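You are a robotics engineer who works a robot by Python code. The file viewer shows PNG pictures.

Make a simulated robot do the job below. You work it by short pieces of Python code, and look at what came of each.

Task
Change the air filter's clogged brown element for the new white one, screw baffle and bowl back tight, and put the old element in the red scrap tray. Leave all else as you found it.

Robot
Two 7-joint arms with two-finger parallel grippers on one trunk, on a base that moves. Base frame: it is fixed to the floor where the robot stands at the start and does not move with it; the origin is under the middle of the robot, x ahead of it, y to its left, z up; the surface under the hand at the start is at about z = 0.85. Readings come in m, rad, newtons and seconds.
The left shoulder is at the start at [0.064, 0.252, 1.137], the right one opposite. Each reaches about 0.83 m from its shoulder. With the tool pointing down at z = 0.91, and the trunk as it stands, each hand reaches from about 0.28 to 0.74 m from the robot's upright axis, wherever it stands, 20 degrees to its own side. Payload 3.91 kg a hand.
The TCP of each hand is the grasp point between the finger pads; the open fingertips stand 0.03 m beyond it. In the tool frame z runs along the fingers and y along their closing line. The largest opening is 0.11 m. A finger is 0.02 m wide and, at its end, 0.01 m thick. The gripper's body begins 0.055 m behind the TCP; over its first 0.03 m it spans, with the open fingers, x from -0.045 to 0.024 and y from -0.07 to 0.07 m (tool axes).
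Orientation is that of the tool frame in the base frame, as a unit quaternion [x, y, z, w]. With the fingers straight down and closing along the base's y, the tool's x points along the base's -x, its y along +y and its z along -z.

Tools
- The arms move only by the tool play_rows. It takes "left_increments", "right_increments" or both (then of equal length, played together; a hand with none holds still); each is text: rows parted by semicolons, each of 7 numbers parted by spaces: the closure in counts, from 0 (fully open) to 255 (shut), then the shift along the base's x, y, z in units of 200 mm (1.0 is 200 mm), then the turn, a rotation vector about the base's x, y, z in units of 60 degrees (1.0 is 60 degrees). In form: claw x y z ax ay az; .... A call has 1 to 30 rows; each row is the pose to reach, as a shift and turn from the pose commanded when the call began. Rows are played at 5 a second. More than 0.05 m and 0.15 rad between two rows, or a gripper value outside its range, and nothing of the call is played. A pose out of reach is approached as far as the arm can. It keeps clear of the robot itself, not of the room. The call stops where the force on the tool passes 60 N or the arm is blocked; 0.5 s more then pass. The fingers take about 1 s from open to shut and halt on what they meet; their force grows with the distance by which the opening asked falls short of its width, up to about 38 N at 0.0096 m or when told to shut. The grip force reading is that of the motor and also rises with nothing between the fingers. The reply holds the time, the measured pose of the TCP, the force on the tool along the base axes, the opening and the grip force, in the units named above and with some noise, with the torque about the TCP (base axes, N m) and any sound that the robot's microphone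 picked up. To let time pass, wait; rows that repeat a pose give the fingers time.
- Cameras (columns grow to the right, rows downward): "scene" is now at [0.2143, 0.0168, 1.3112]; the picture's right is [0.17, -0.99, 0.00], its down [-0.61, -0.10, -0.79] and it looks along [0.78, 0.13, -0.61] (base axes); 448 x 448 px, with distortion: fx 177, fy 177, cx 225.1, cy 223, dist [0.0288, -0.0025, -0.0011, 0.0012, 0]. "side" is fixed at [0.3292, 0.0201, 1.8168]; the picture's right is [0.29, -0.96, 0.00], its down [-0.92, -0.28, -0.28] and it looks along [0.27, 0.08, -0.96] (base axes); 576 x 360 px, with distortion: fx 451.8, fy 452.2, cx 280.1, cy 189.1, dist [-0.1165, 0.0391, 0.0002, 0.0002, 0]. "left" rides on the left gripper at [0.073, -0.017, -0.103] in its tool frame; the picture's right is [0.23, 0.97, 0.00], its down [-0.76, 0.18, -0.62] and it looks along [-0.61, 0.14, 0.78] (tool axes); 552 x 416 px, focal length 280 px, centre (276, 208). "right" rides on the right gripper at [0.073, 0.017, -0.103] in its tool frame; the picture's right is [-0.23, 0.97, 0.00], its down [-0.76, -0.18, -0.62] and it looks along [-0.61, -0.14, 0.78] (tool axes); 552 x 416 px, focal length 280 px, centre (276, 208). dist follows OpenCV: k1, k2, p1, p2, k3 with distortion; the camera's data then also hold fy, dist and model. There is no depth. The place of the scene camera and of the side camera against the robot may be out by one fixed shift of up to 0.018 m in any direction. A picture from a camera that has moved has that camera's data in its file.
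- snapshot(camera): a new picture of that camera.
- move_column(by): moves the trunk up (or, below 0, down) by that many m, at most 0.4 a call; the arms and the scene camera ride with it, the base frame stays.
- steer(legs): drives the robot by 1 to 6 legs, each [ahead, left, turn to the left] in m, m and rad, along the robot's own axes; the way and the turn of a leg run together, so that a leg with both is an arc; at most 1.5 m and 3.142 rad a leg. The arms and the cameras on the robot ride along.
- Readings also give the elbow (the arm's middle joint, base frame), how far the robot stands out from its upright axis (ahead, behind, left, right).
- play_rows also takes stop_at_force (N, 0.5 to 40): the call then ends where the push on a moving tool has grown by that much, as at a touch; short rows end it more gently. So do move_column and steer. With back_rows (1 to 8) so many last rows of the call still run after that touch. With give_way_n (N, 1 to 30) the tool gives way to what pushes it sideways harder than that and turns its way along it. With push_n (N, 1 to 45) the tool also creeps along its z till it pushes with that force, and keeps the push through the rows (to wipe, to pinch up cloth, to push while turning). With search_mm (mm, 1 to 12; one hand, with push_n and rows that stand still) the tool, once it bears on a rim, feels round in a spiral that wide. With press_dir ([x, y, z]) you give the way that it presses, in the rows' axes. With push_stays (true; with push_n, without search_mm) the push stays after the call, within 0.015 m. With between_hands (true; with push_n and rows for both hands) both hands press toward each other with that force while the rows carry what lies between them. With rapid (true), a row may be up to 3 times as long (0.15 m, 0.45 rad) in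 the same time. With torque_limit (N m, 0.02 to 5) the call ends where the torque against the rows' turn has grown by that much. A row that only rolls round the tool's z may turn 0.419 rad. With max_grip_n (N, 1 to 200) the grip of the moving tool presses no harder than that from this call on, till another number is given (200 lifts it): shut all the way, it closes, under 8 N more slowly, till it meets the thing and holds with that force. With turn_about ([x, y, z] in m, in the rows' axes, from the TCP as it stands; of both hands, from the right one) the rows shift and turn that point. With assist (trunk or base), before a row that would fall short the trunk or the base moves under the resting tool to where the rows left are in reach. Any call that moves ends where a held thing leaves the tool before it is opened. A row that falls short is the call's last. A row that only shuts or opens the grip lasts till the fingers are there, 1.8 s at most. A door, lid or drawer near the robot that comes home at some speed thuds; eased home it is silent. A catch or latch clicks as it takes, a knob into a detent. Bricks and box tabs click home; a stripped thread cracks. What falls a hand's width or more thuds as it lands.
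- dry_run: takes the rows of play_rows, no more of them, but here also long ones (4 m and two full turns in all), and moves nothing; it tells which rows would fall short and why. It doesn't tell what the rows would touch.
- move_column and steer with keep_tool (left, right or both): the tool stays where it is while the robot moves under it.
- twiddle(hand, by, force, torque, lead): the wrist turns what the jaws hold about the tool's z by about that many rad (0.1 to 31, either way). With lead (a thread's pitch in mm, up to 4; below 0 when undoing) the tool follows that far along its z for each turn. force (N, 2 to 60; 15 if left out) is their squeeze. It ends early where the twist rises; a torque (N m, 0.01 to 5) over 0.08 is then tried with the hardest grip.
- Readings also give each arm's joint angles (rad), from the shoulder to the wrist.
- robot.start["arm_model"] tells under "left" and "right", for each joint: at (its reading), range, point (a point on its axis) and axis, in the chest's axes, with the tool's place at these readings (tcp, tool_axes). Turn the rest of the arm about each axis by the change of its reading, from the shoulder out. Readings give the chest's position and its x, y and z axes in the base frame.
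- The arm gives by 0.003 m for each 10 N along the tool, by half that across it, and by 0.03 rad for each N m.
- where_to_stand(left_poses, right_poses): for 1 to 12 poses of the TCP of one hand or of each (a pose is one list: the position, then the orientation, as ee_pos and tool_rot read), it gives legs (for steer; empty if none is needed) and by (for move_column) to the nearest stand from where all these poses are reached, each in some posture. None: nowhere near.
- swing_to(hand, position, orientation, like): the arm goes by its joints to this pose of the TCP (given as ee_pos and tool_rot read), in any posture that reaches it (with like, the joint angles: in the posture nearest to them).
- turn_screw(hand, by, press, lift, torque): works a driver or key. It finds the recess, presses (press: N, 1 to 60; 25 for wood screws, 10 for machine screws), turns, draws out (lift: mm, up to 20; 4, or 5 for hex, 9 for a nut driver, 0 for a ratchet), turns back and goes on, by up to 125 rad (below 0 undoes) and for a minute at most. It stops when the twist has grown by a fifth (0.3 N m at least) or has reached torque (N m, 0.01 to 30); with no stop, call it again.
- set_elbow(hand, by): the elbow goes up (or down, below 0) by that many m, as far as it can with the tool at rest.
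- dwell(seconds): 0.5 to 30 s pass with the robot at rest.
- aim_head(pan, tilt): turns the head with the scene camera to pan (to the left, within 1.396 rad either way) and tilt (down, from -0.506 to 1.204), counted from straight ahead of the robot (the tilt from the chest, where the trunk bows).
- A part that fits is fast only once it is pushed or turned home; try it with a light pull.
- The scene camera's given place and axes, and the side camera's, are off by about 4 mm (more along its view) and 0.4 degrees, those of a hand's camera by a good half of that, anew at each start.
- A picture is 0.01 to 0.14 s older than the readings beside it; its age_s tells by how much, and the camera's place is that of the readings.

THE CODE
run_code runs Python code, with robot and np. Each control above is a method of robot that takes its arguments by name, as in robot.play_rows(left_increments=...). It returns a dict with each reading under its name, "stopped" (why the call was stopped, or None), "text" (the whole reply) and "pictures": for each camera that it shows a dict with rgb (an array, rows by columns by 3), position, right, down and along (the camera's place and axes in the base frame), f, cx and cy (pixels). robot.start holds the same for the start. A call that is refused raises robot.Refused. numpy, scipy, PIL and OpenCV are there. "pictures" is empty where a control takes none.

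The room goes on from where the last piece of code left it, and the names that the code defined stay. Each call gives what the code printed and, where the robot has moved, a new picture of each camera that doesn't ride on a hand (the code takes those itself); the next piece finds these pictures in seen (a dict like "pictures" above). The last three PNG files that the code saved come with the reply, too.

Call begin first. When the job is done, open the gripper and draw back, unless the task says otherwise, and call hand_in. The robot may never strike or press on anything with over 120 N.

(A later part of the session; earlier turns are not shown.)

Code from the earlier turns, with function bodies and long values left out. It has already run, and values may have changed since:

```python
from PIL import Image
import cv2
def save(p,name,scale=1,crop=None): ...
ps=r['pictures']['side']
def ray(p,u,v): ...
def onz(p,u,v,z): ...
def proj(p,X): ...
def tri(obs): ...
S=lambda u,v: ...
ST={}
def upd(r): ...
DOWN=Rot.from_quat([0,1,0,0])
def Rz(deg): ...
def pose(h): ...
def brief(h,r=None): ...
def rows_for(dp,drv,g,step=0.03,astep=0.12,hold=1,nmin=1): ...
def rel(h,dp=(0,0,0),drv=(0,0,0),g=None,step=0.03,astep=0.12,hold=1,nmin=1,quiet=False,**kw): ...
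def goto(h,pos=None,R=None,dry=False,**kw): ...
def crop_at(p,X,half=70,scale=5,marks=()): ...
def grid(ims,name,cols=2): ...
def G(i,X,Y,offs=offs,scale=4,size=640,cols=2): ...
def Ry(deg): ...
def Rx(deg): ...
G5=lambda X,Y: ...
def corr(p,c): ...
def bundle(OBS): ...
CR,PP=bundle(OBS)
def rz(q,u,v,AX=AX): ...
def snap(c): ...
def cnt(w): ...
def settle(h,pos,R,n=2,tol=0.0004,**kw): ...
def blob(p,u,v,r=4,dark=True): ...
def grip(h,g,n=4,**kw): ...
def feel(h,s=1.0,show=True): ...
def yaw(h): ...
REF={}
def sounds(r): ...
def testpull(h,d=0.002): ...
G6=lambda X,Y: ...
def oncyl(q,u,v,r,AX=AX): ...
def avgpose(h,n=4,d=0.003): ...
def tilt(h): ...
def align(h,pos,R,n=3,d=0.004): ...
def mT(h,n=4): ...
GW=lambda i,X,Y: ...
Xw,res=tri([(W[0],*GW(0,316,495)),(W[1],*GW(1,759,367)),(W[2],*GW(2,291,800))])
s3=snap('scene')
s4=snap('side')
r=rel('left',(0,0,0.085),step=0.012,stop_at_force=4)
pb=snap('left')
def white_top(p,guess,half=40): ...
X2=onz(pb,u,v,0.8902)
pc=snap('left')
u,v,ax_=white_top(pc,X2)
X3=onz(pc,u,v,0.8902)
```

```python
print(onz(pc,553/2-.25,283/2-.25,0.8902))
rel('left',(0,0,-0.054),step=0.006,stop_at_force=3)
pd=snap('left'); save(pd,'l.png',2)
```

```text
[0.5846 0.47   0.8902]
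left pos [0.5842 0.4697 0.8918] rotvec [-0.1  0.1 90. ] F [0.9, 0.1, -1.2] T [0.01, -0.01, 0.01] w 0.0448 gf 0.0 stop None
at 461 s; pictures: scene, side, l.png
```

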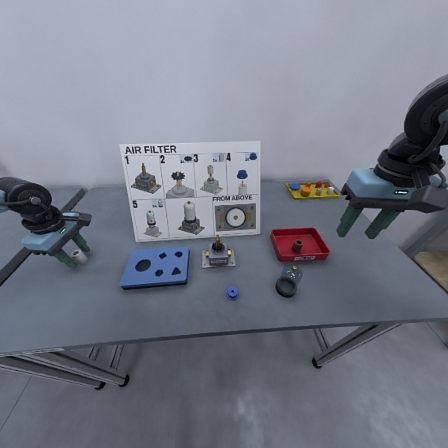

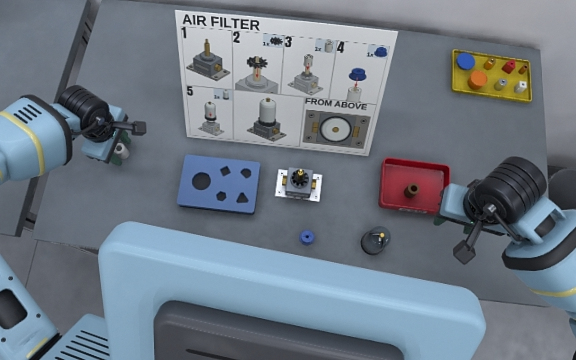

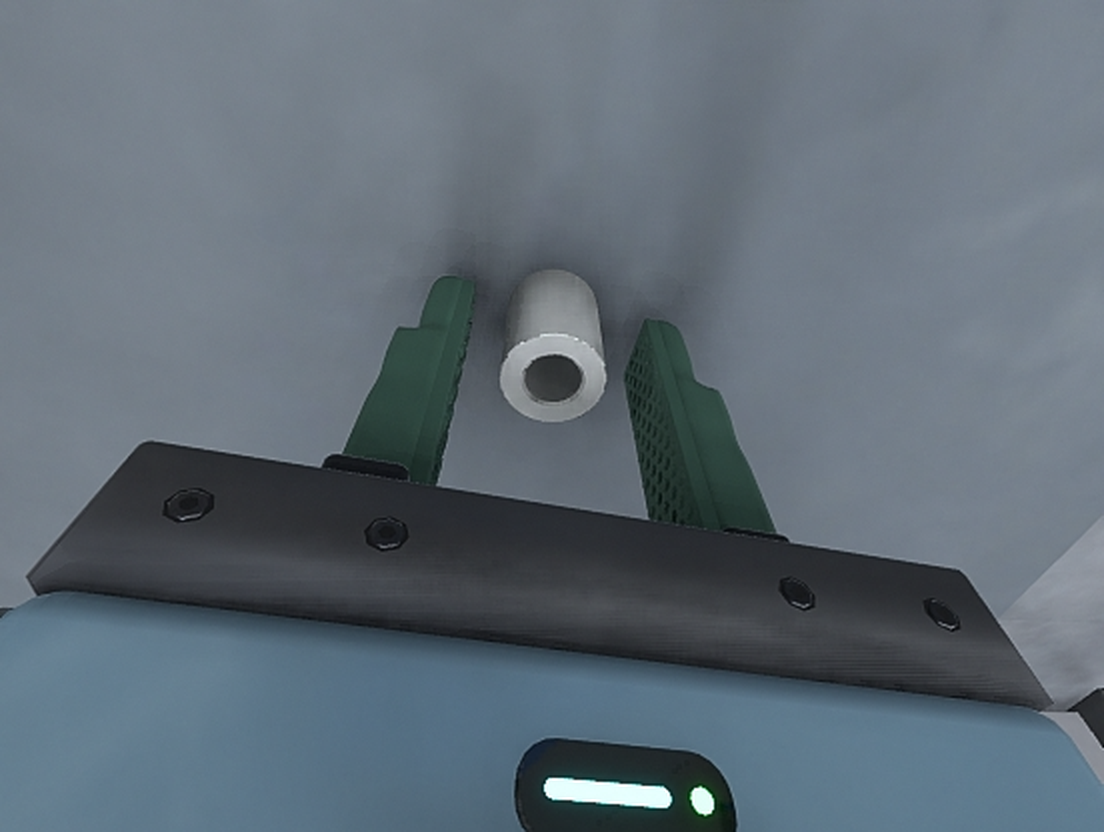

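```python
grip('left',255,max_grip_n=7); feel('left')
grip('left',cnt(0.042),n=3,max_grip_n=12)
print(ST['left_joint angles'])
rel('left',drv=(0,0,-np.pi/2),astep=0.14,hold=2); print(ST['left_joint angles'])
pe=snap('left')
grip('left',255,max_grip_n=12); feel('left')
REF['new_gripped']=snap('left')
grid([cv2.resize(pe['rgb'][100:260,190:370],None,fx=3,fy=3,interpolation=cv2.INTER_CUBIC),cv2.resize(REF['new_gripped']['rgb'][100:260,190:370],None,fx=3,fy=3,interpolation=cv2.INTER_CUBIC)],'g.png')
```

```text
left pos [0.5843 0.4697 0.892 ] yaw 90.0 meanF [0.21, -0.18, 0.01] T [0.0, -0.02, -0.03] w 0.0256 gf 7.8
[-0.492, 2.159, 0.466, 1.569, -1.185, 1.031, -1.279]
left pos [0.5843 0.4698 0.8919] rotvec [-0.1  0.  -0.1] F [-0.1, -0.4, 0.6] T [0.01, -0.02, 0.04] w 0.0414 gf 0.0 stop None
[-0.557, 2.101, 0.592, 1.569, -1.265, 1.1, -2.824]
left pos [0.5842 0.4698 0.8918] yaw -0.1 meanF [-0.12, 0.01, 0.18] T [-0.02, 0.0, 0.02] w 0.025 gf 10.2
at 471 s; pictures: scene, side, g.png
```

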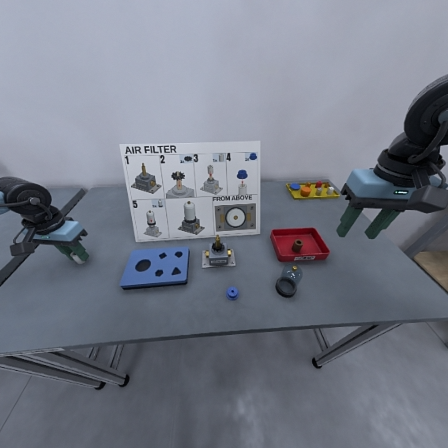

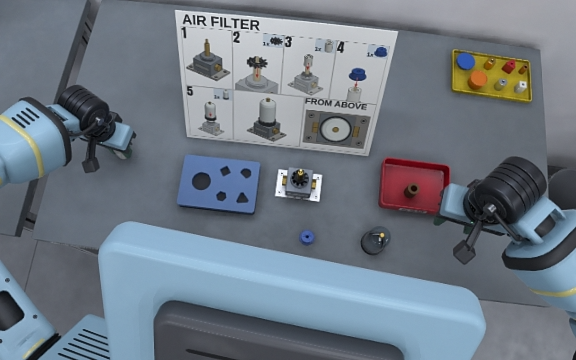

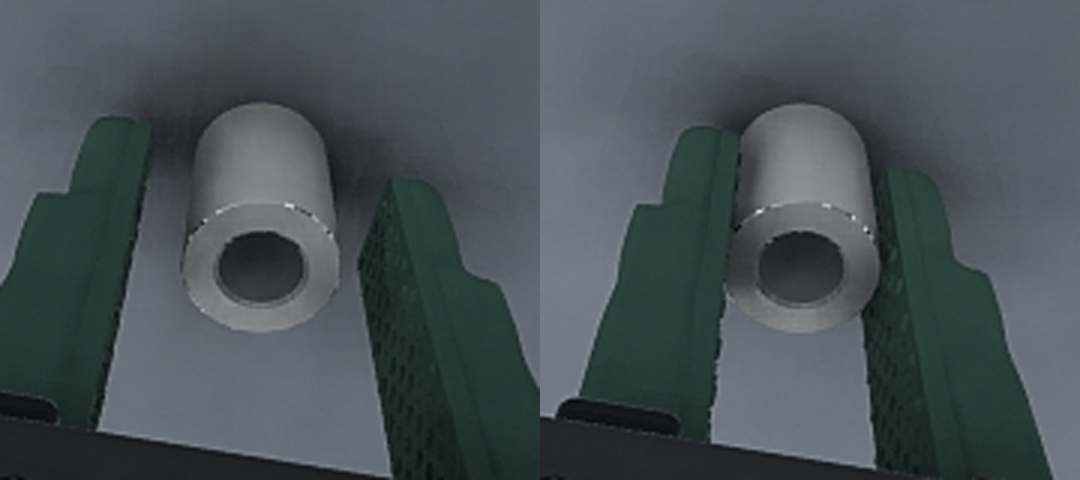

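```python
rel('left',(0,0,0.03),step=0.008)
rel('left',(0,0,0.11),step=0.02)
goto('left',(0.6285,0.0608,1.03),DOWN,dry=True)
goto('left',(0.6285,0.0608,1.03),DOWN,step=0.02)
align('left',np.array([0.6285,0.0608,1.015]),DOWN,n=2)
pf=snap('left'); save(pf,'l.png',2)
for k in ['sFR','sFL','sBR','sBL']:
    e=proj(pf,PP[k]); print(k,e,blob(pf,*e)-e)
```

```text
left pos [0.5844 0.4708 0.9226] rotvec [-0.1  0.  -0.1] F [-0.2, -0.2, 0.7] T [-0.01, 0.01, 0.0] w 0.025 gf 10.7 stop None
left pos [0.5835 0.47   1.0315] rotvec [-0.1  0.  -0.1] F [0.1, 1.0, -0.1] T [0.02, -0.01, -0.02] w 0.025 gf 9.8 stop None
left hand would fall short: row 9, 10, 11 (row 9: joint 2 at its end (1 is at the shoulder); short by 0.03 m and 0.0 rad; another posture of the arm reaches the last pose; with assist the robot looks for a place from which the rows are in reach)
left pos [0.6173 0.1651 1.0319] rotvec [-0.1  0.  -0.1] F [-0.3, 0.5, -1.4] T [0.05, -0.03, -0.02] w 0.025 gf 10.3 stop None
aligned [0.6177 0.1639 1.0216] err [-0.0108  0.1031  0.0066] tilt [ 0.   -0.11] yaw 0.46
sFR [106.1633  40.1675] [2.211  1.7535]
sFL [204.3509  47.7063] [1.7017 3.557 ]
sBR [121.1274  93.8168] [ 0.279  -2.1378]
sBL [208.7763 100.1692] [1.2027 2.6297]
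at 483 s; pictures: scene, side, l.png
```

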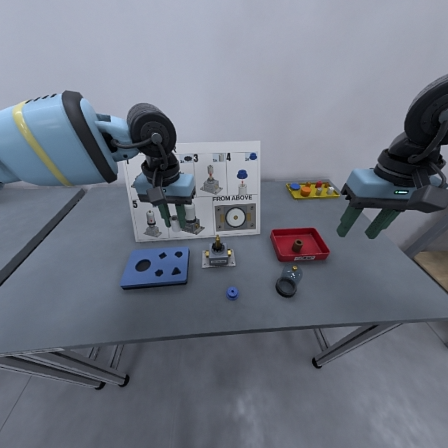

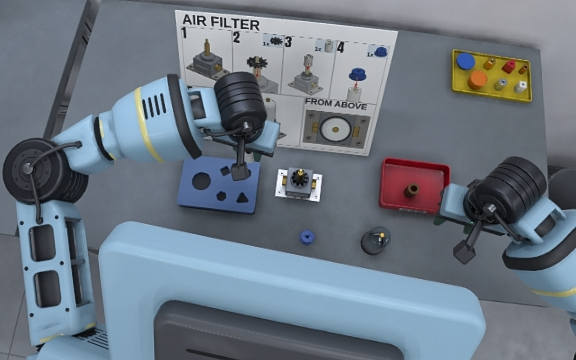

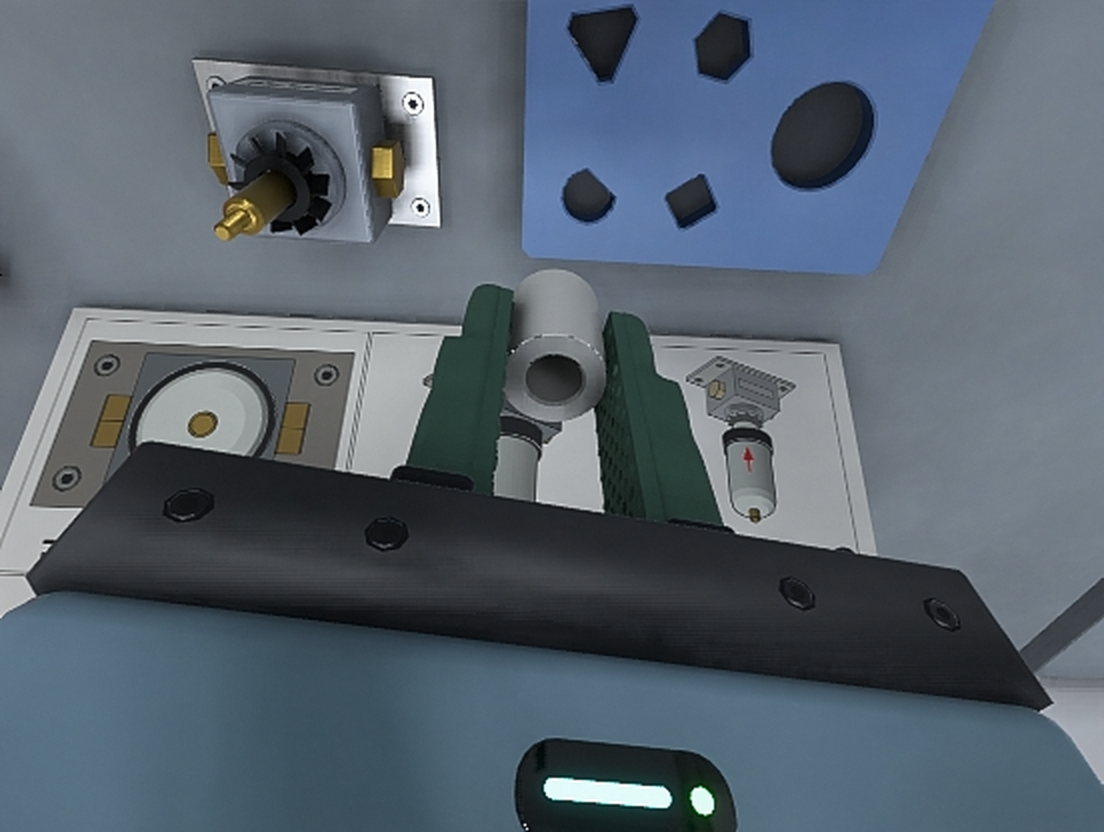

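```python
print(ST['left_joint angles'])
for n,(u,v) in dict(a=(198,465),b=(421,487),c=(403,640),d=(172,615)).items(): print(n,onz(ps,*S(u,v),0.87))
print('edge',onz(ps,200,262,0.85),onz(ps,100,249,0.85))
for P_ in [(0.465,0.20,0.892),(0.465,0.17,0.892)]:
    print(P_); goto('left',P_,DOWN,dry=True); goto('right',P_,DOWN,dry=True); goto('right',P_,Rz(-90)*DOWN,dry=True)
```

```text
[-0.915, 2.559, 1.515, 1.602, -1.408, 1.614, -2.115]
a [0.6076 0.3259 0.87  ]
b [0.6394 0.1607 0.87  ]
c [0.525  0.1378 0.87  ]
d [0.4934 0.3038 0.87  ]
edge [0.393 0.219 0.85 ] [0.3531 0.4395 0.85  ]
(0.465, 0.2, 0.892)
every row is in reach
right hand would fall short: row 12 (row 12: the arm would meet the robot's body; short by 0.02 m and 0.0 rad; no clear posture reaches the last pose from here; it does with the base 0.071 m ahead and 0.071 to the left; it does with the tool turned by [0.192, 0.192, 0.0] rad about the base axes; with assist the robot looks for a place from which the rows are in reach)
right hand would fall short: row 12 (row 12: the arm would meet the robot's body; short by 0.024 m and 0.07 rad; no clear posture reaches the last pose from here; it does with the base 0.071 m ahead and 0.071 to the left; it does with the tool turned by [0.192, 0.192, 0.0] rad about the base axes; with assist the robot looks for a place from which the rows are in reach)
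(0.465, 0.17, 0.892)
every row is in reach
every row is in reach
every row is in reach
at 483 s; pictures: scene, side
```

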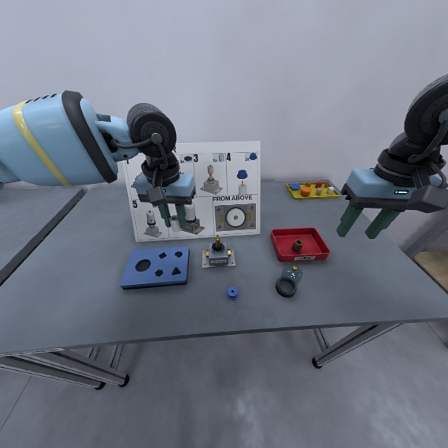

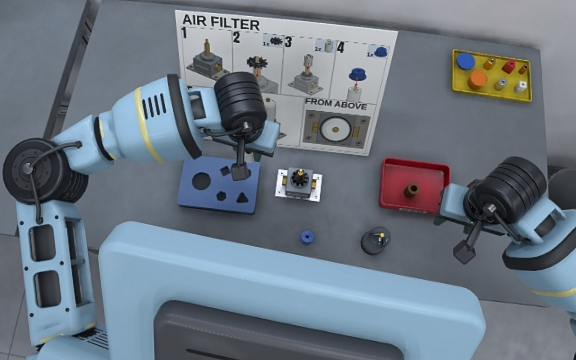

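```python
for P_ in [(0.47,0.14,0.892),(0.47,0.12,0.892),(0.48,0.10,0.892)]:
    print(P_); goto('left',P_,DOWN,dry=True); goto('left',(P_[0],P_[1],0.98),DOWN,dry=True); goto('right',P_,DOWN,dry=True); goto('right',(P_[0],P_[1],0.98),Rz(-90)*DOWN,dry=True)
```

```text
(0.47, 0.14, 0.892)
every row is in reach
every row is in reach
every row is in reach
every row is in reach
(0.47, 0.12, 0.892)
every row is in reach
every row is in reach
every row is in reach
every row is in reach
(0.48, 0.1, 0.892)
left hand would fall short: row 5 (row 5: joint 1, 2 at its end (1 is at the shoulder); short by 0.021 m and 0.0 rad; another posture of the arm reaches the last pose; with assist the robot looks for a place from which the rows are in reach)
left hand would fall short: row 4 (row 4: joint 2 at its end (1 is at the shoulder); short by 0.012 m and 0.017 rad; another posture of the arm reaches the last pose; with assist the robot looks for a place from which the rows are in reach)
every row is in reach
every row is in reach
at 483 s; pictures: scene, side
```

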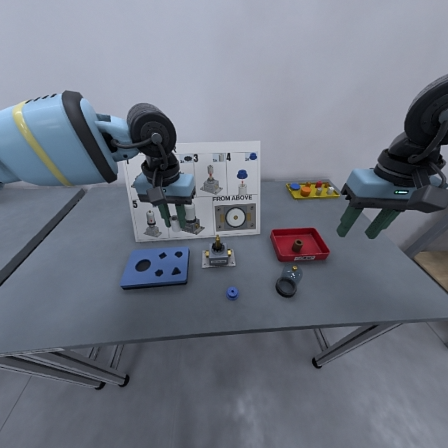

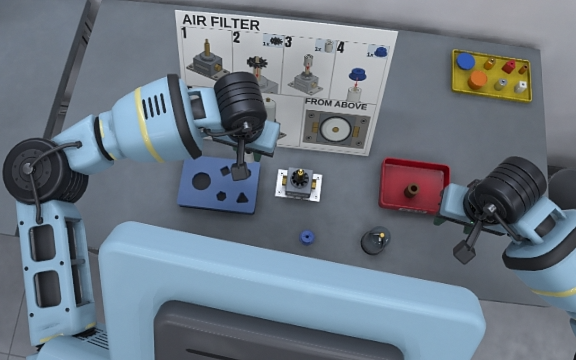

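```python
goto('left',(0.50,0.17,1.0),DOWN,step=0.02)
goto('left',(0.478,0.14,0.93),DOWN,step=0.02,stop_at_force=5)
print(tilt('left'),ST['left_joint angles'])
r=rel('left',(0,0,-0.048),step=0.002,stop_at_force=2.5)
feel('left'); print(tilt('left'))
save(snap('left'),'l.png',2)
```

```text
left pos [0.4986 0.1699 1.0021] rotvec [-0.1 -0.3 -0.2] F [-1.1, -0.3, 1.4] T [0.01, 0.03, 0.01] w 0.025 gf 10.5 stop None
left pos [0.4787 0.1389 0.9292] rotvec [ 0.   0.  -0.2] F [0.0, 0.0, 0.6] T [0.01, -0.03, -0.01] w 0.025 gf 10.1 stop None
[0. 0.] [-0.897, 2.477, 1.272, 2.164, -1.527, 1.34, -1.674]
left pos [0.4786 0.1405 0.8909] rotvec [ 0.   0.  -0.2] F [0.7, -0.3, 0.4] T [0.0, -0.01, 0.02] w 0.025 gf 9.7 stop stopped in row 20 (left hand): the force on the tool changed by as much as was asked; the commanded pose now lies on the row's line, as far along as the tool got
left pos [0.4785 0.1405 0.8909] yaw -0.2 meanF [0.03, 0.19, 0.1] T [0.01, -0.01, 0.01] w 0.025 gf 10.7
[0. 0.]
at 494 s; pictures: scene, side, l.png
```

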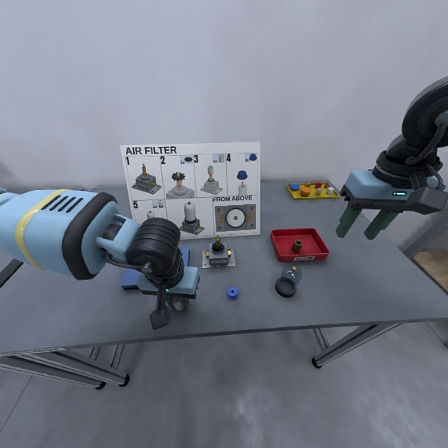

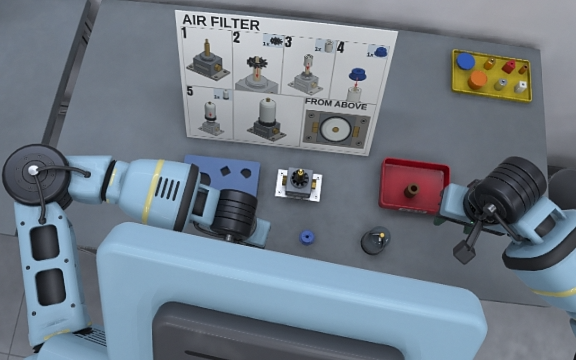

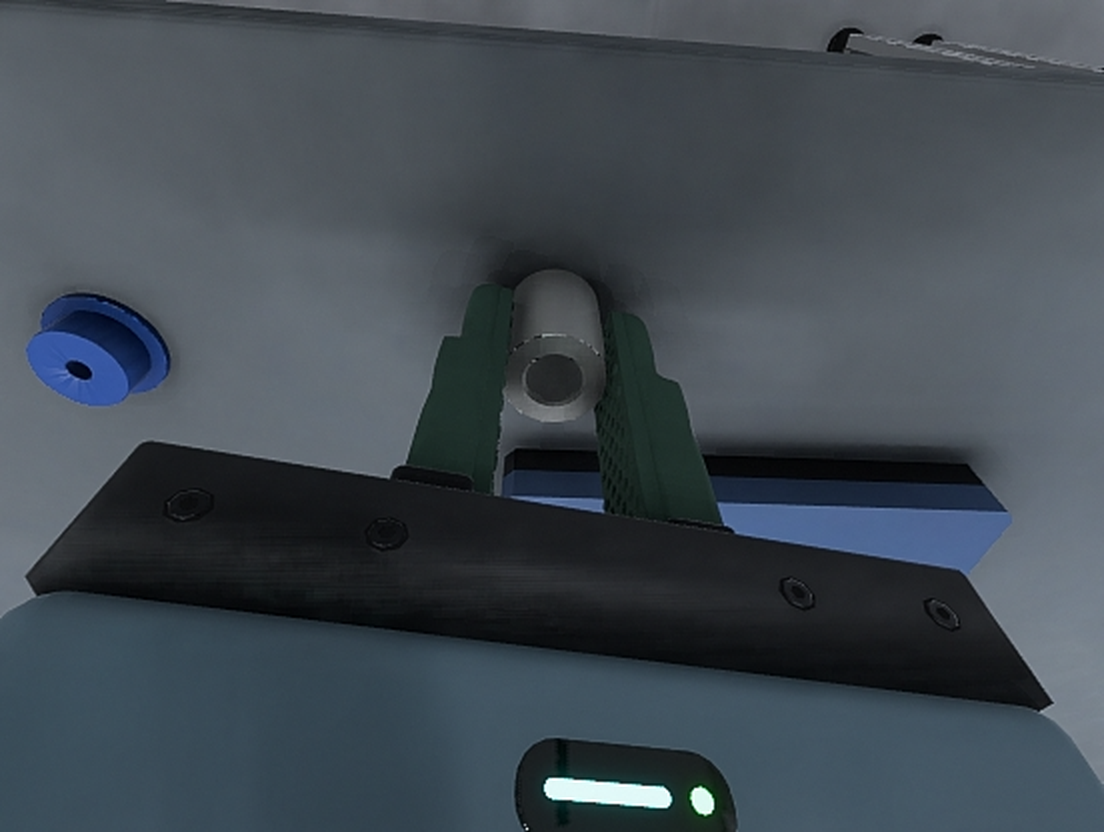

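```python
grip('left',cnt(0.05),n=4)
rel('left',(0,0,0.09),step=0.012)
goto('left',(0.50,0.42,1.08),DOWN)
goto('right',(0.52,-0.05,1.06),DOWN)
goto('right',(0.4785,0.14,1.0),Rz(-90)*DOWN,step=0.02)
goto('right',(0.4785,0.14,0.95),Rz(-90)*DOWN,step=0.01,stop_at_force=4)
pg=snap('right'); print(tilt('right'),ST['right_joint angles'])
a,og=crop_at(pg,(0.4785,0.14,0.887),50,8,marks=[(0.4785,0.14,0.887)]); Image.fromarray(a).save('g.png'); print(og)
```

```text
left pos [0.4789 0.1404 0.9829] rotvec [-0.1  0.5 -0.2] F [0.6, -0.1, 0.3] T [0.01, -0.01, 0.02] w 0.05 gf 0.1 stop None
left pos [0.5008 0.4194 1.0801] rotvec [ 0.3 -0.3  0.3] F [0.0, 0.0, 0.1] T [0.0, 0.01, 0.05] w 0.05 gf 0.1 stop None
right pos [ 0.519  -0.0492  1.0616] rotvec [ 0.1  0.  -0.1] F [-0.6, -0.4, -0.6] T [0.01, -0.01, 0.02] w 0.0447 gf 0.1 stop None
right pos [0.4802 0.1394 0.9976] rotvec [ -0.4  -0.1 -89.8] F [0.3, 0.4, -0.5] T [0.01, -0.04, 0.0] w 0.0447 gf 0.0 stop None
right pos [0.4791 0.1402 0.9508] rotvec [ -0.1   0.4 -90.2] F [-0.3, -0.9, -0.6] T [0.01, 0.02, -0.01] w 0.0447 gf 0.1 stop None
[-0.32  0.16] [2.161, -0.166, -1.67, 1.471, -1.438, 1.461, 0.056]
(225, 93)
at 508 s; pictures: scene, side, g.png
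```

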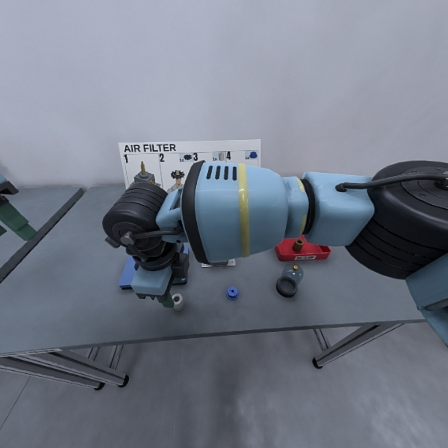

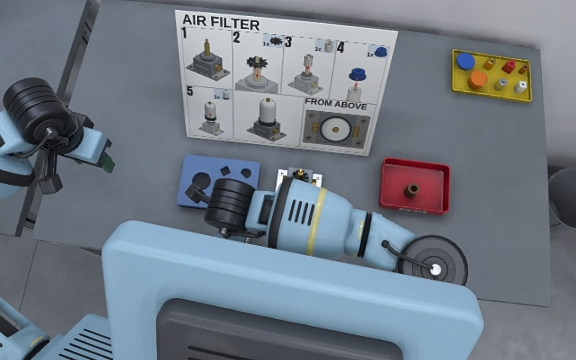

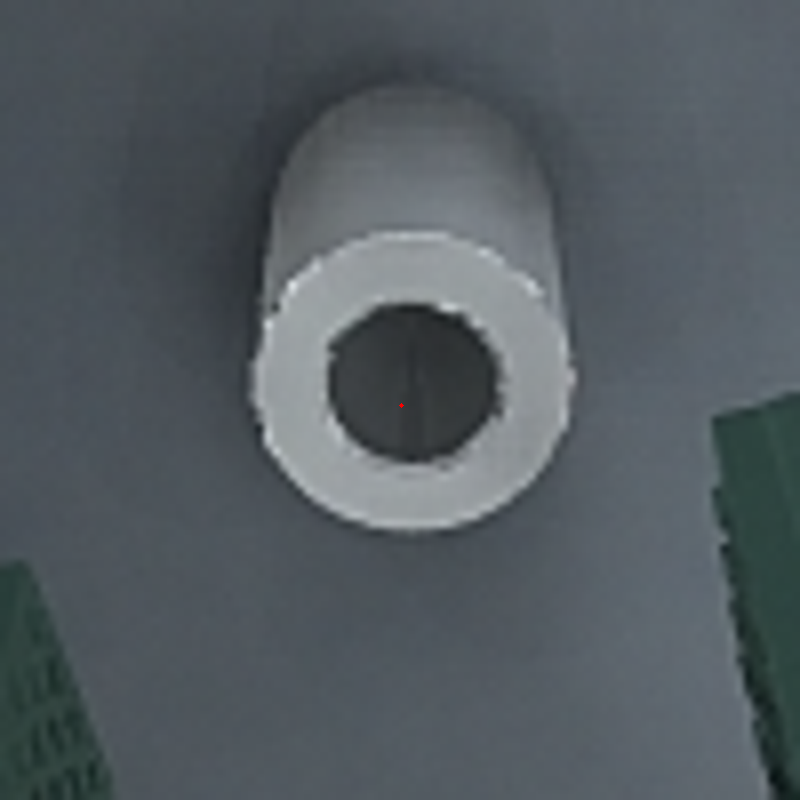

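```python
Xe=onz(pg,og[0]+413.5/8-.5,og[1]+383.5/8-.5,0.886); print(Xe)
align('right',np.array([Xe[0],Xe[1],0.935]),Rz(-90)*DOWN,n=2)
ph=snap('right')
rel('right',(0,0,-0.044),step=0.006,stop_at_force=3); print(tilt('right'),ST['right_elbow'])
pi_=snap('right')
grid([cv2.resize(x['rgb'][80:260,190:370],None,fx=3,fy=3,interpolation=cv2.INTER_CUBIC) for x in (ph,pi_)],'g.png')
```

```text
[0.4797 0.1412 0.886 ]
aligned [0.4797 0.1411 0.9352] err [ 0.     -0.      0.0002] tilt [0.24 0.24] yaw -90.24
right pos [0.4805 0.1412 0.8897] rotvec [  0.5  -0.1 -89.7] F [-0.2, 0.4, -0.1] T [0.04, -0.02, 0.03] w 0.0447 gf 0.1 stop None
[0.4  0.24] [0.4641, -0.1625, 1.1353]
at 515 s; pictures: scene, side, g.png
```

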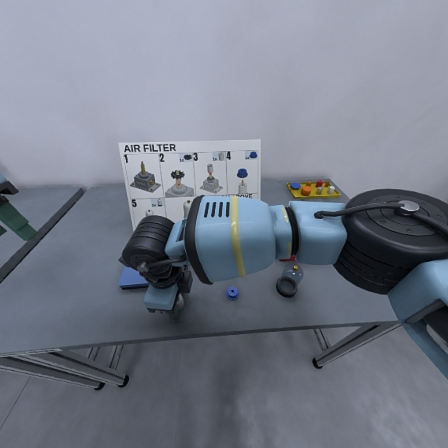

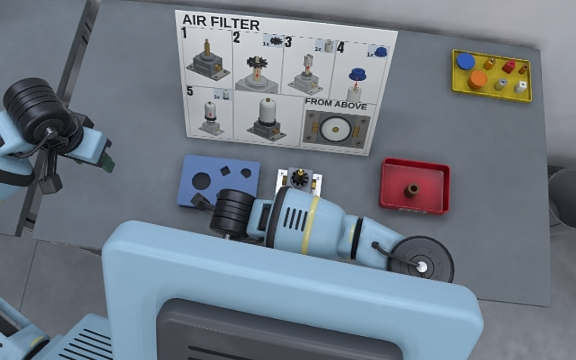

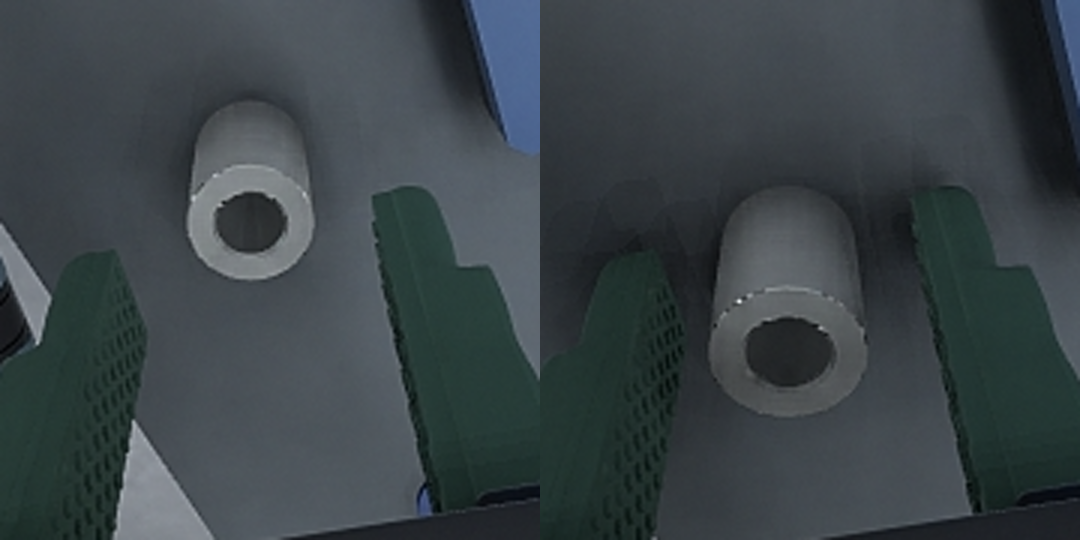

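```python
grip('right',255,max_grip_n=7); feel('right')
grip('right',cnt(0.04),n=3,max_grip_n=12)
goto('right',None,DOWN,astep=0.14,hold=2); print(tilt('right'))
pe=snap('right')
grip('right',255,max_grip_n=12); feel('right')
REF['new_gripped_r']=snap('right')
grid([cv2.resize(x['rgb'][110:240,210:340],None,fx=4,fy=4,interpolation=cv2.INTER_CUBIC) for x in (pe,REF['new_gripped_r'],REF['old_gripped'],REF['old_up'])],'g.png')
```

```text
right pos [0.4804 0.1412 0.8896] yaw -89.7 meanF [-0.08, -0.19, 0.0] T [-0.01, -0.01, 0.01] w 0.0258 gf 7.6
right pos [0.4801 0.141  0.8895] rotvec [ 0.1 -0.2 -0.2] F [-0.2, -0.1, -0.3] T [0.02, -0.04, -0.05] w 0.0406 gf 0.0 stop None
[0.23 0.11]
right pos [0.4801 0.141  0.8894] yaw -0.2 meanF [0.03, -0.04, 0.17] T [-0.01, 0.01, -0.02] w 0.0248 gf 10.8
at 526 s; pictures: scene, side, g.png
```

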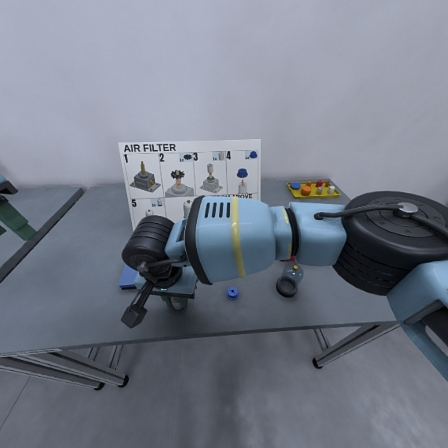

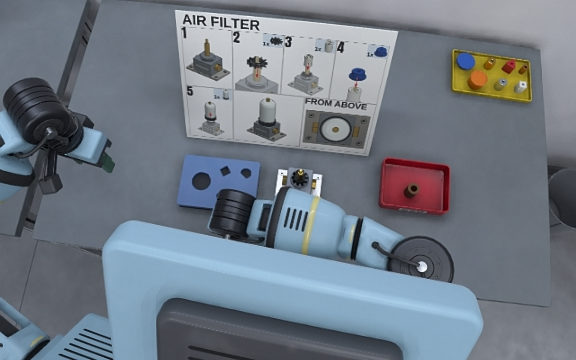

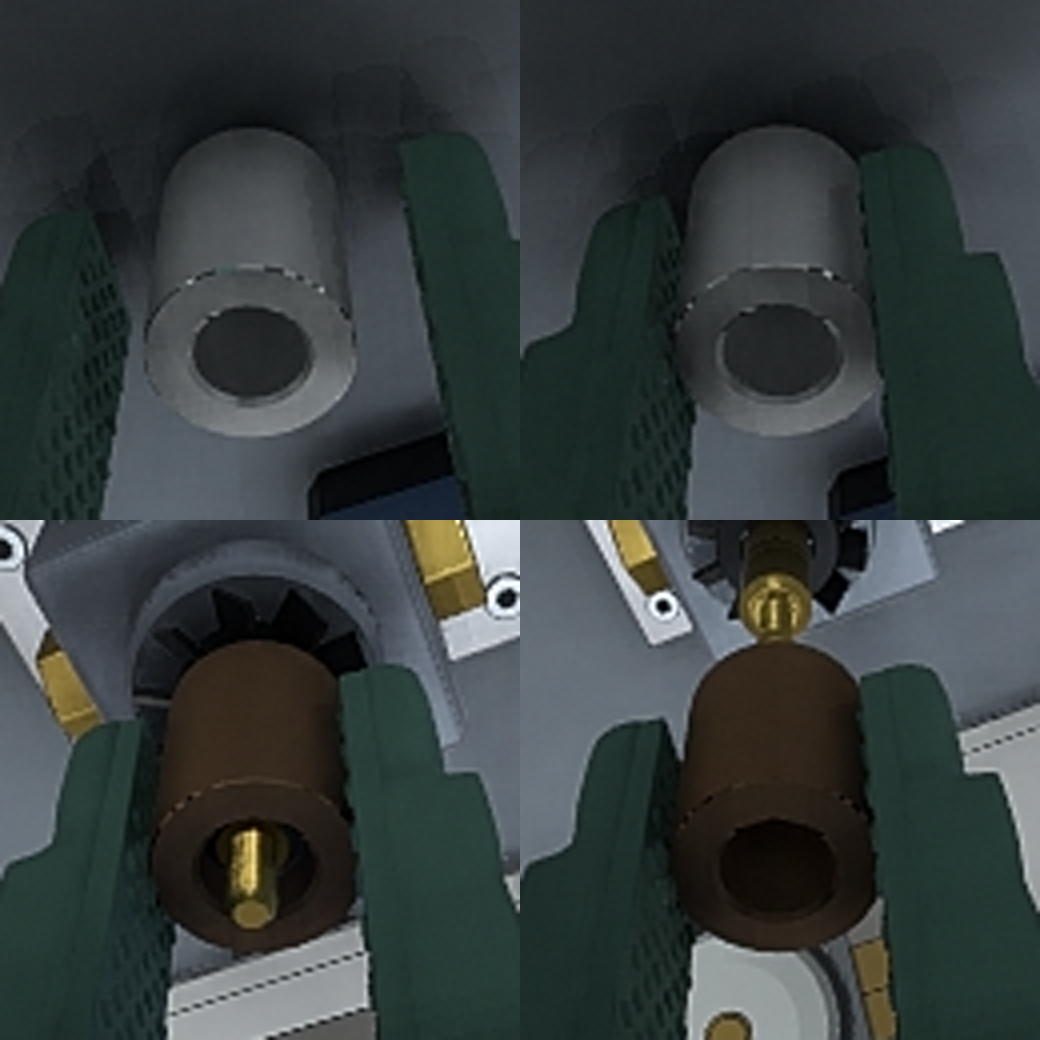

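```python
rel('right',(0,0,0.03),step=0.008)
rel('right',(0,0,0.115),step=0.02)
goto('right',(0.6286,0.0610,1.035),DOWN,step=0.02)
align('right',np.array([0.6286,0.0610,1.0222]),DOWN,n=2)
def cmp_screws(p,ref,keys=('sFR','sFL','sBR','sBL')):
    for k in keys:
        a=blob(p,*proj(p,PP[k]),r=3); b=blob(ref,*proj(ref,PP[k]),r=3); print(k,a,b,a-b)
pj=snap('right'); cmp_screws(pj,REF['old_up'])
grid([cv2.resize(x['rgb'][20:230,195:355],None,fx=4,fy=4,interpolation=cv2.INTER_CUBIC) for x in (pj,REF['old_up'])],'g.png')
```

```text
right pos [0.4795 0.1408 0.9213] rotvec [ 0.2 -0.2 -0.2] F [-0.5, 0.3, -1.3] T [0.0, -0.02, 0.0] w 0.0248 gf 11.0 stop None
right pos [0.4798 0.1406 1.0367] rotvec [ 0.1 -0.2 -0.2] F [0.1, 0.3, -0.2] T [0.02, 0.02, -0.01] w 0.0248 gf 11.1 stop None
right pos [0.6289 0.0614 1.0339] rotvec [ 0.1 -0.1 -0.2] F [0.9, 0.1, 0.1] T [0.01, 0.0, 0.01] w 0.0248 gf 10.7 stop None
aligned [0.6291 0.0617 1.0229] err [0.0005 0.0008 0.0007] tilt [0. 0.] yaw 0.0
sFR [222.8054  88.8462] [223.9866  89.0137] [-1.1812 -0.1675]
sFL [307.3902  49.9001] [308.8703  50.3361] [-1.4801 -0.436 ]
sBR [243.1147 128.5745] [245.8521 130.527 ] [-2.7374 -1.9525]
sBL [322.0035  98.4797] [323.501   99.2364] [-1.4975 -0.7567]
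at 537 s; pictures: scene, side, g.png
```

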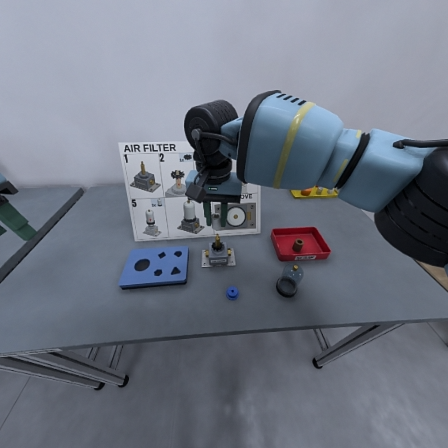

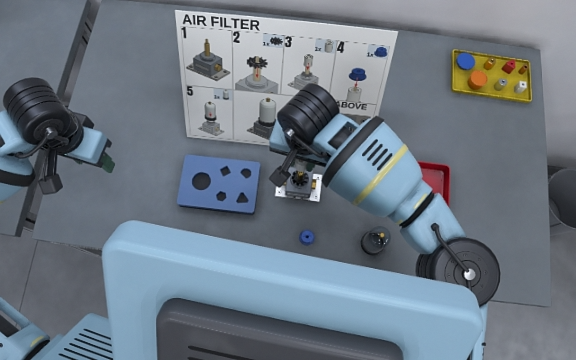

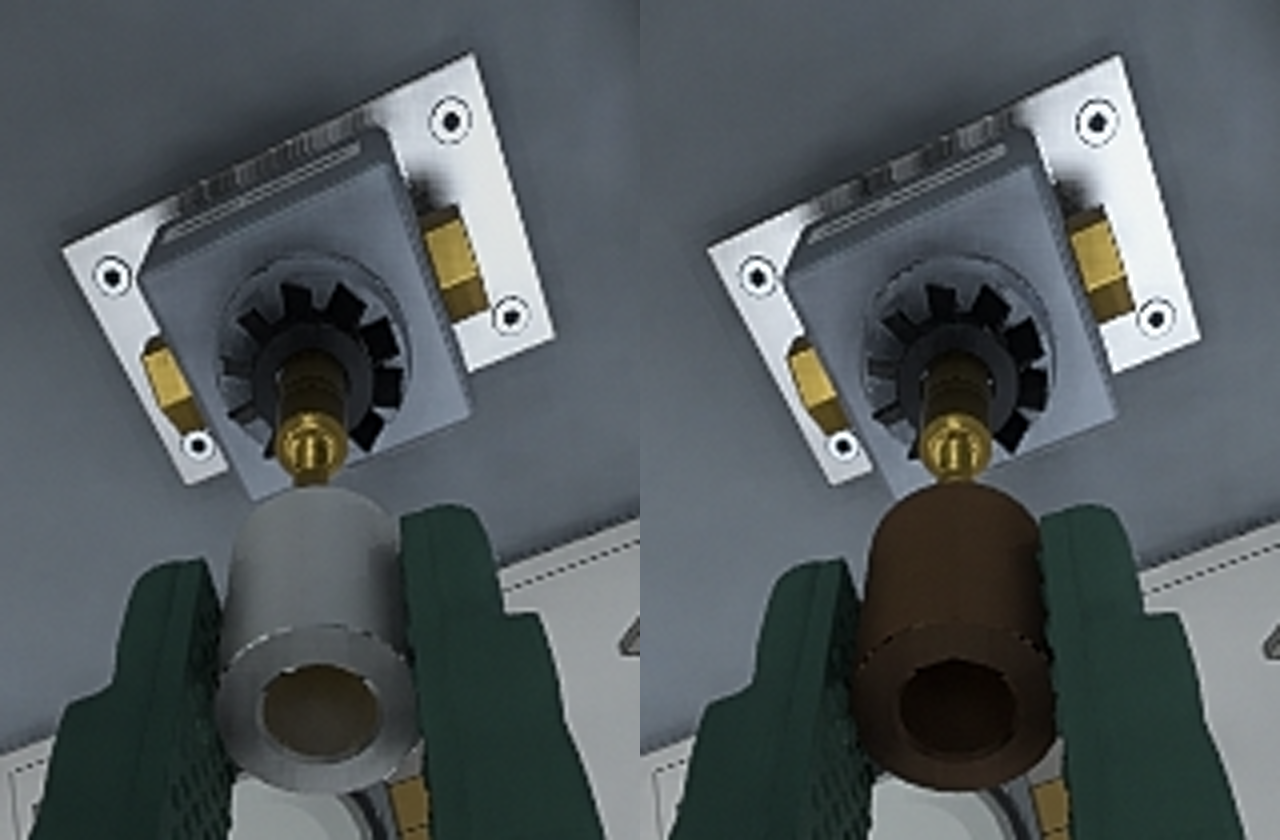

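```python
rel('right',(-0.0003,-0.0007,-0.02),step=0.005,stop_at_force=3)
pk=snap('right')
r=rel('right',(0,0,-0.056),step=0.002,stop_at_force=2.5)
feel('right')
pl_=snap('right'); cmp_screws(pl_,REF['old_gripped'],('sFR','sFL','sBL'))
grid([cv2.resize(x['rgb'][30:240,190:360],None,fx=3,fy=3,interpolation=cv2.INTER_CUBIC) for x in (pk,pl_,REF['old_gripped'])],'g.png',3)
```

```text
right pos [0.6293 0.0614 1.0024] rotvec [0. 0. 0.] F [0.6, 0.4, 0.3] T [-0.01, 0.01, 0.01] w 0.0248 gf 10.7 stop None
right pos [0.6271 0.0609 0.9814] rotvec [0. 0. 0.] F [-0.5, -0.9, -0.8] T [-0.01, -0.01, 0.0] w 0.0248 gf 10.6 stop stopped in row 13 (right hand): the force on the tool changed by as much as was asked; the commanded pose now lies on the row's line, as far along as the tool got
right pos [0.6276 0.0609 0.9818] yaw -0.1 meanF [-1.34, 0.26, 0.5] T [0.0, 0.07, 0.02] w 0.0248 gf 10.7
sFR [217.1323 103.73  ] [210.1203 116.8766] [  7.012  -13.1466]
sFL [314.0923  60.2312] [318.9172  69.6559] [-4.825  -9.4247]
sBL [330.4297 114.7024] [336.2306 129.2366] [ -5.8009 -14.5342]
at 543 s; pictures: scene, side, g.png
```

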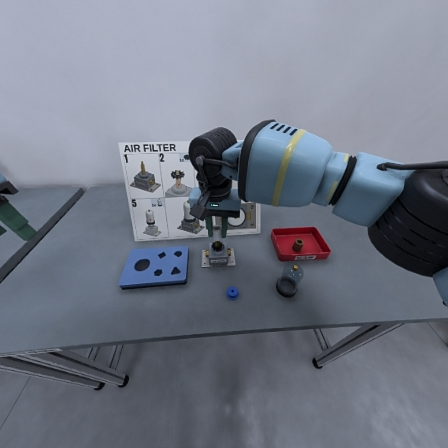

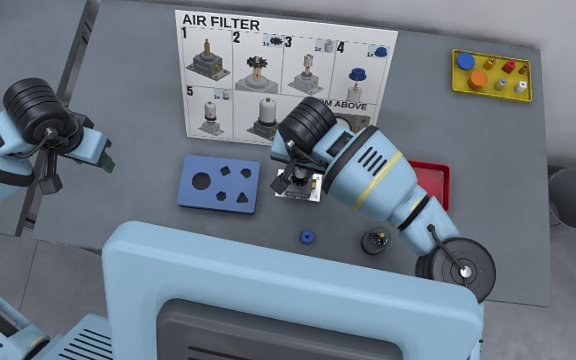

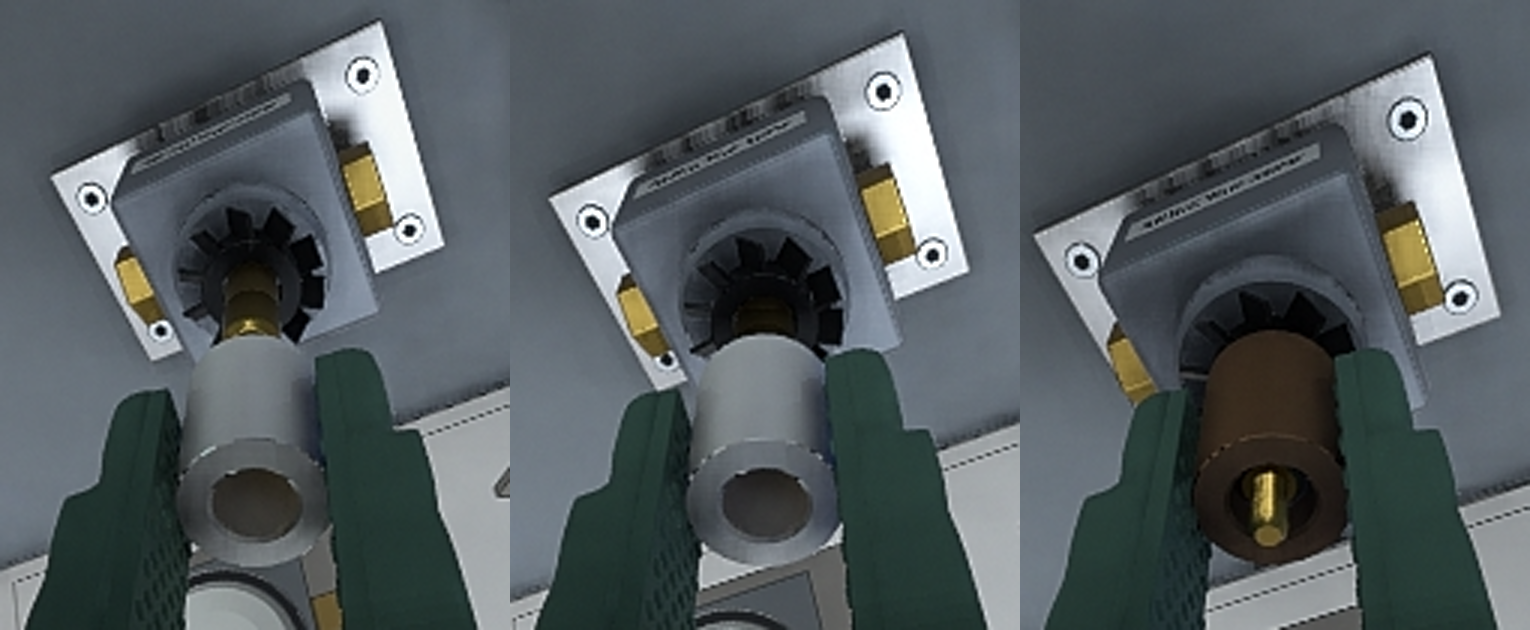

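```python
rel('right',(-0.0007,0,0.002),hold=2)
r=rel('right',(0,0,-0.036),step=0.002,stop_at_force=3)
feel('right')
pl_=snap('right'); cmp_screws(pl_,REF['old_gripped'],('sFR','sFL','sBL'))
grid([cv2.resize(x['rgb'][30:240,190:360],None,fx=4,fy=4,interpolation=cv2.INTER_CUBIC) for x in (pl_,REF['old_gripped'])],'g.png',2)
```

```text
right pos [0.6277 0.0613 0.9837] rotvec [ 0.1  0.  -0.1] F [-0.7, -0.3, -0.4] T [-0.01, 0.01, -0.01] w 0.0248 gf 10.8 stop None
right pos [0.6266 0.0618 0.9537] rotvec [ 0.1 -0.1  0. ] F [-0.3, -0.3, 0.6] T [-0.01, -0.02, 0.01] w 0.0248 gf 11.2 stop stopped in row 18 (right hand): the force on the tool changed by as much as was asked; the commanded pose now lies on the row's line, as far along as the tool got
right pos [0.6267 0.0618 0.9537] yaw 0.0 meanF [-0.18, 0.16, 0.45] T [0.01, 0.01, -0.04] w 0.0248 gf 10.5
sFR [210.2443 117.8006] [210.1203 116.8766] [0.124 0.924]
sFL [318.1153  70.5792] [318.9172  69.6559] [-0.802   0.9233]
sBL [335.6419 129.4607] [336.2306 129.2366] [-0.5887  0.2241]
at 548 s; pictures: scene, side, g.png
```

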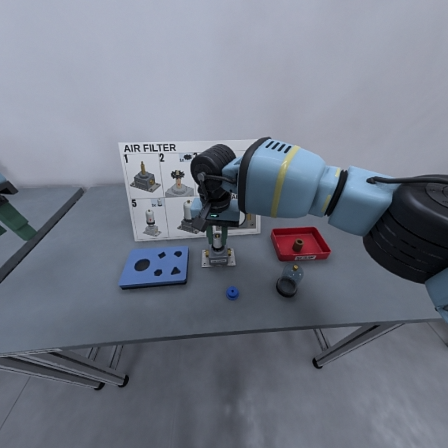

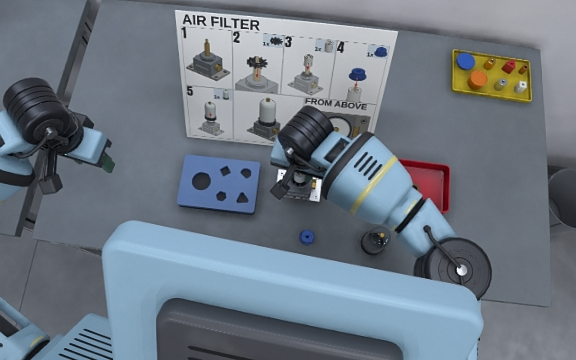

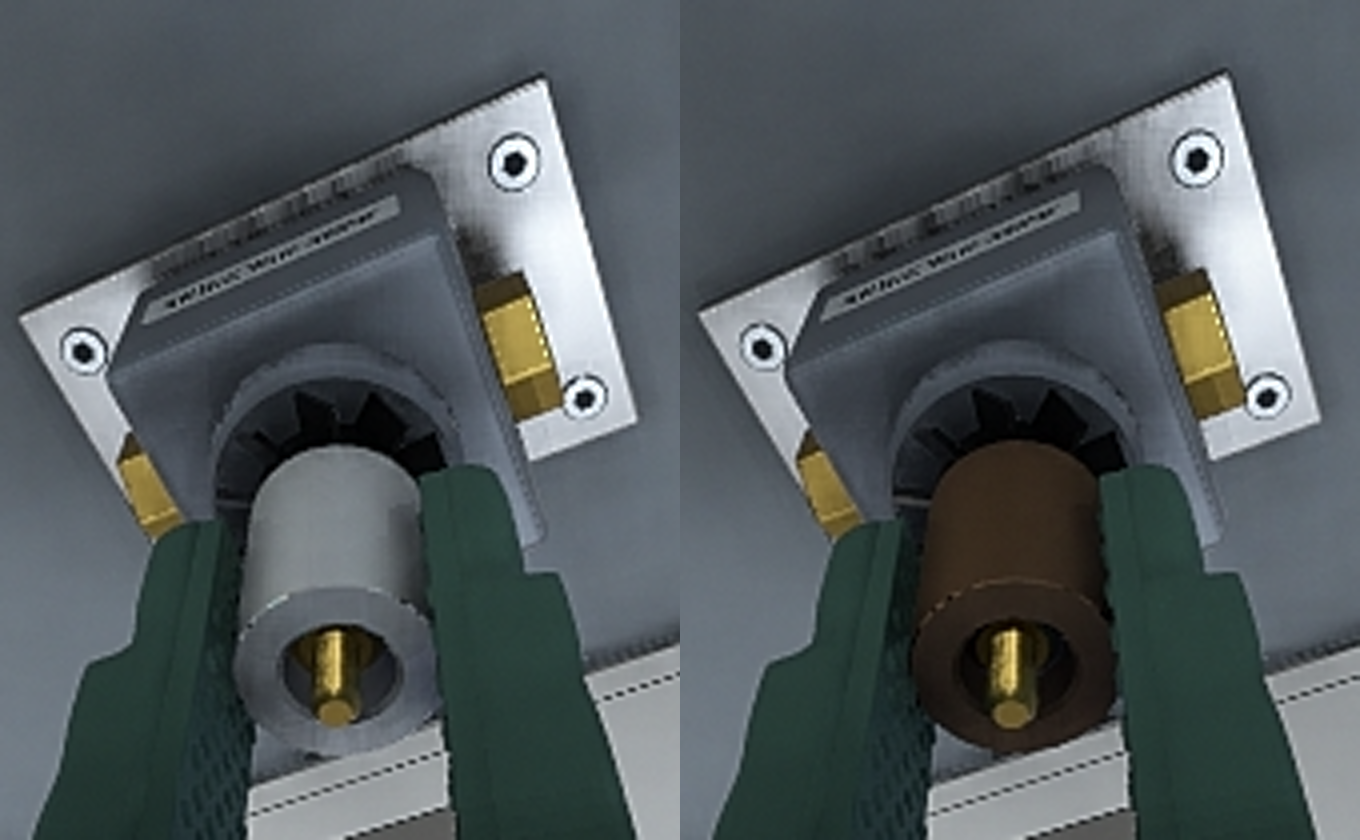

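```python
grip('right',cnt(0.042),n=4)
rel('right',(0,0,0.052),step=0.008)
pm_=snap('right')
rel('right',(-0.107,-0.05,0),step=0.02)
rel('right',(0,0,-0.07),step=0.015)
align('right',np.array([0.5208,0.0109,0.925]),DOWN,n=2)
pn=snap('right')
a,_=crop_at(pm_,(0.628,0.06,0.925),60,5); b,_=crop_at(REF['old_above'],(0.628,0.06,0.925),60,5)
c,_=crop_at(pn,(0.5208,0.0109,0.863),60,5,marks=[(0.5208,0.0109,0.863)])
grid([a,b,c],'g.png',3)
```

```text
right pos [0.6259 0.0613 1.006 ] rotvec [0.1 0.  0. ] F [-0.8, 0.2, 0.2] T [-0.06, 0.03, 0.0] w 0.0416 gf 0.1 stop None
right pos [0.5199 0.01   1.0053] rotvec [ 0.1 -0.1 -0.1] F [-0.9, -0.4, 0.0] T [0.01, -0.01, -0.01] w 0.0416 gf 0.0 stop None
right pos [0.5208 0.0112 0.935 ] rotvec [0.1 0.  0. ] F [-1.1, 0.4, 0.7] T [0.01, 0.01, 0.01] w 0.0416 gf 0.1 stop None
aligned [0.5202 0.0115 0.9262] err [-0.0006  0.0006  0.0011] tilt [ 0.11 -0.34] yaw -0.11
at 560 s; pictures: scene, side, g.png
```

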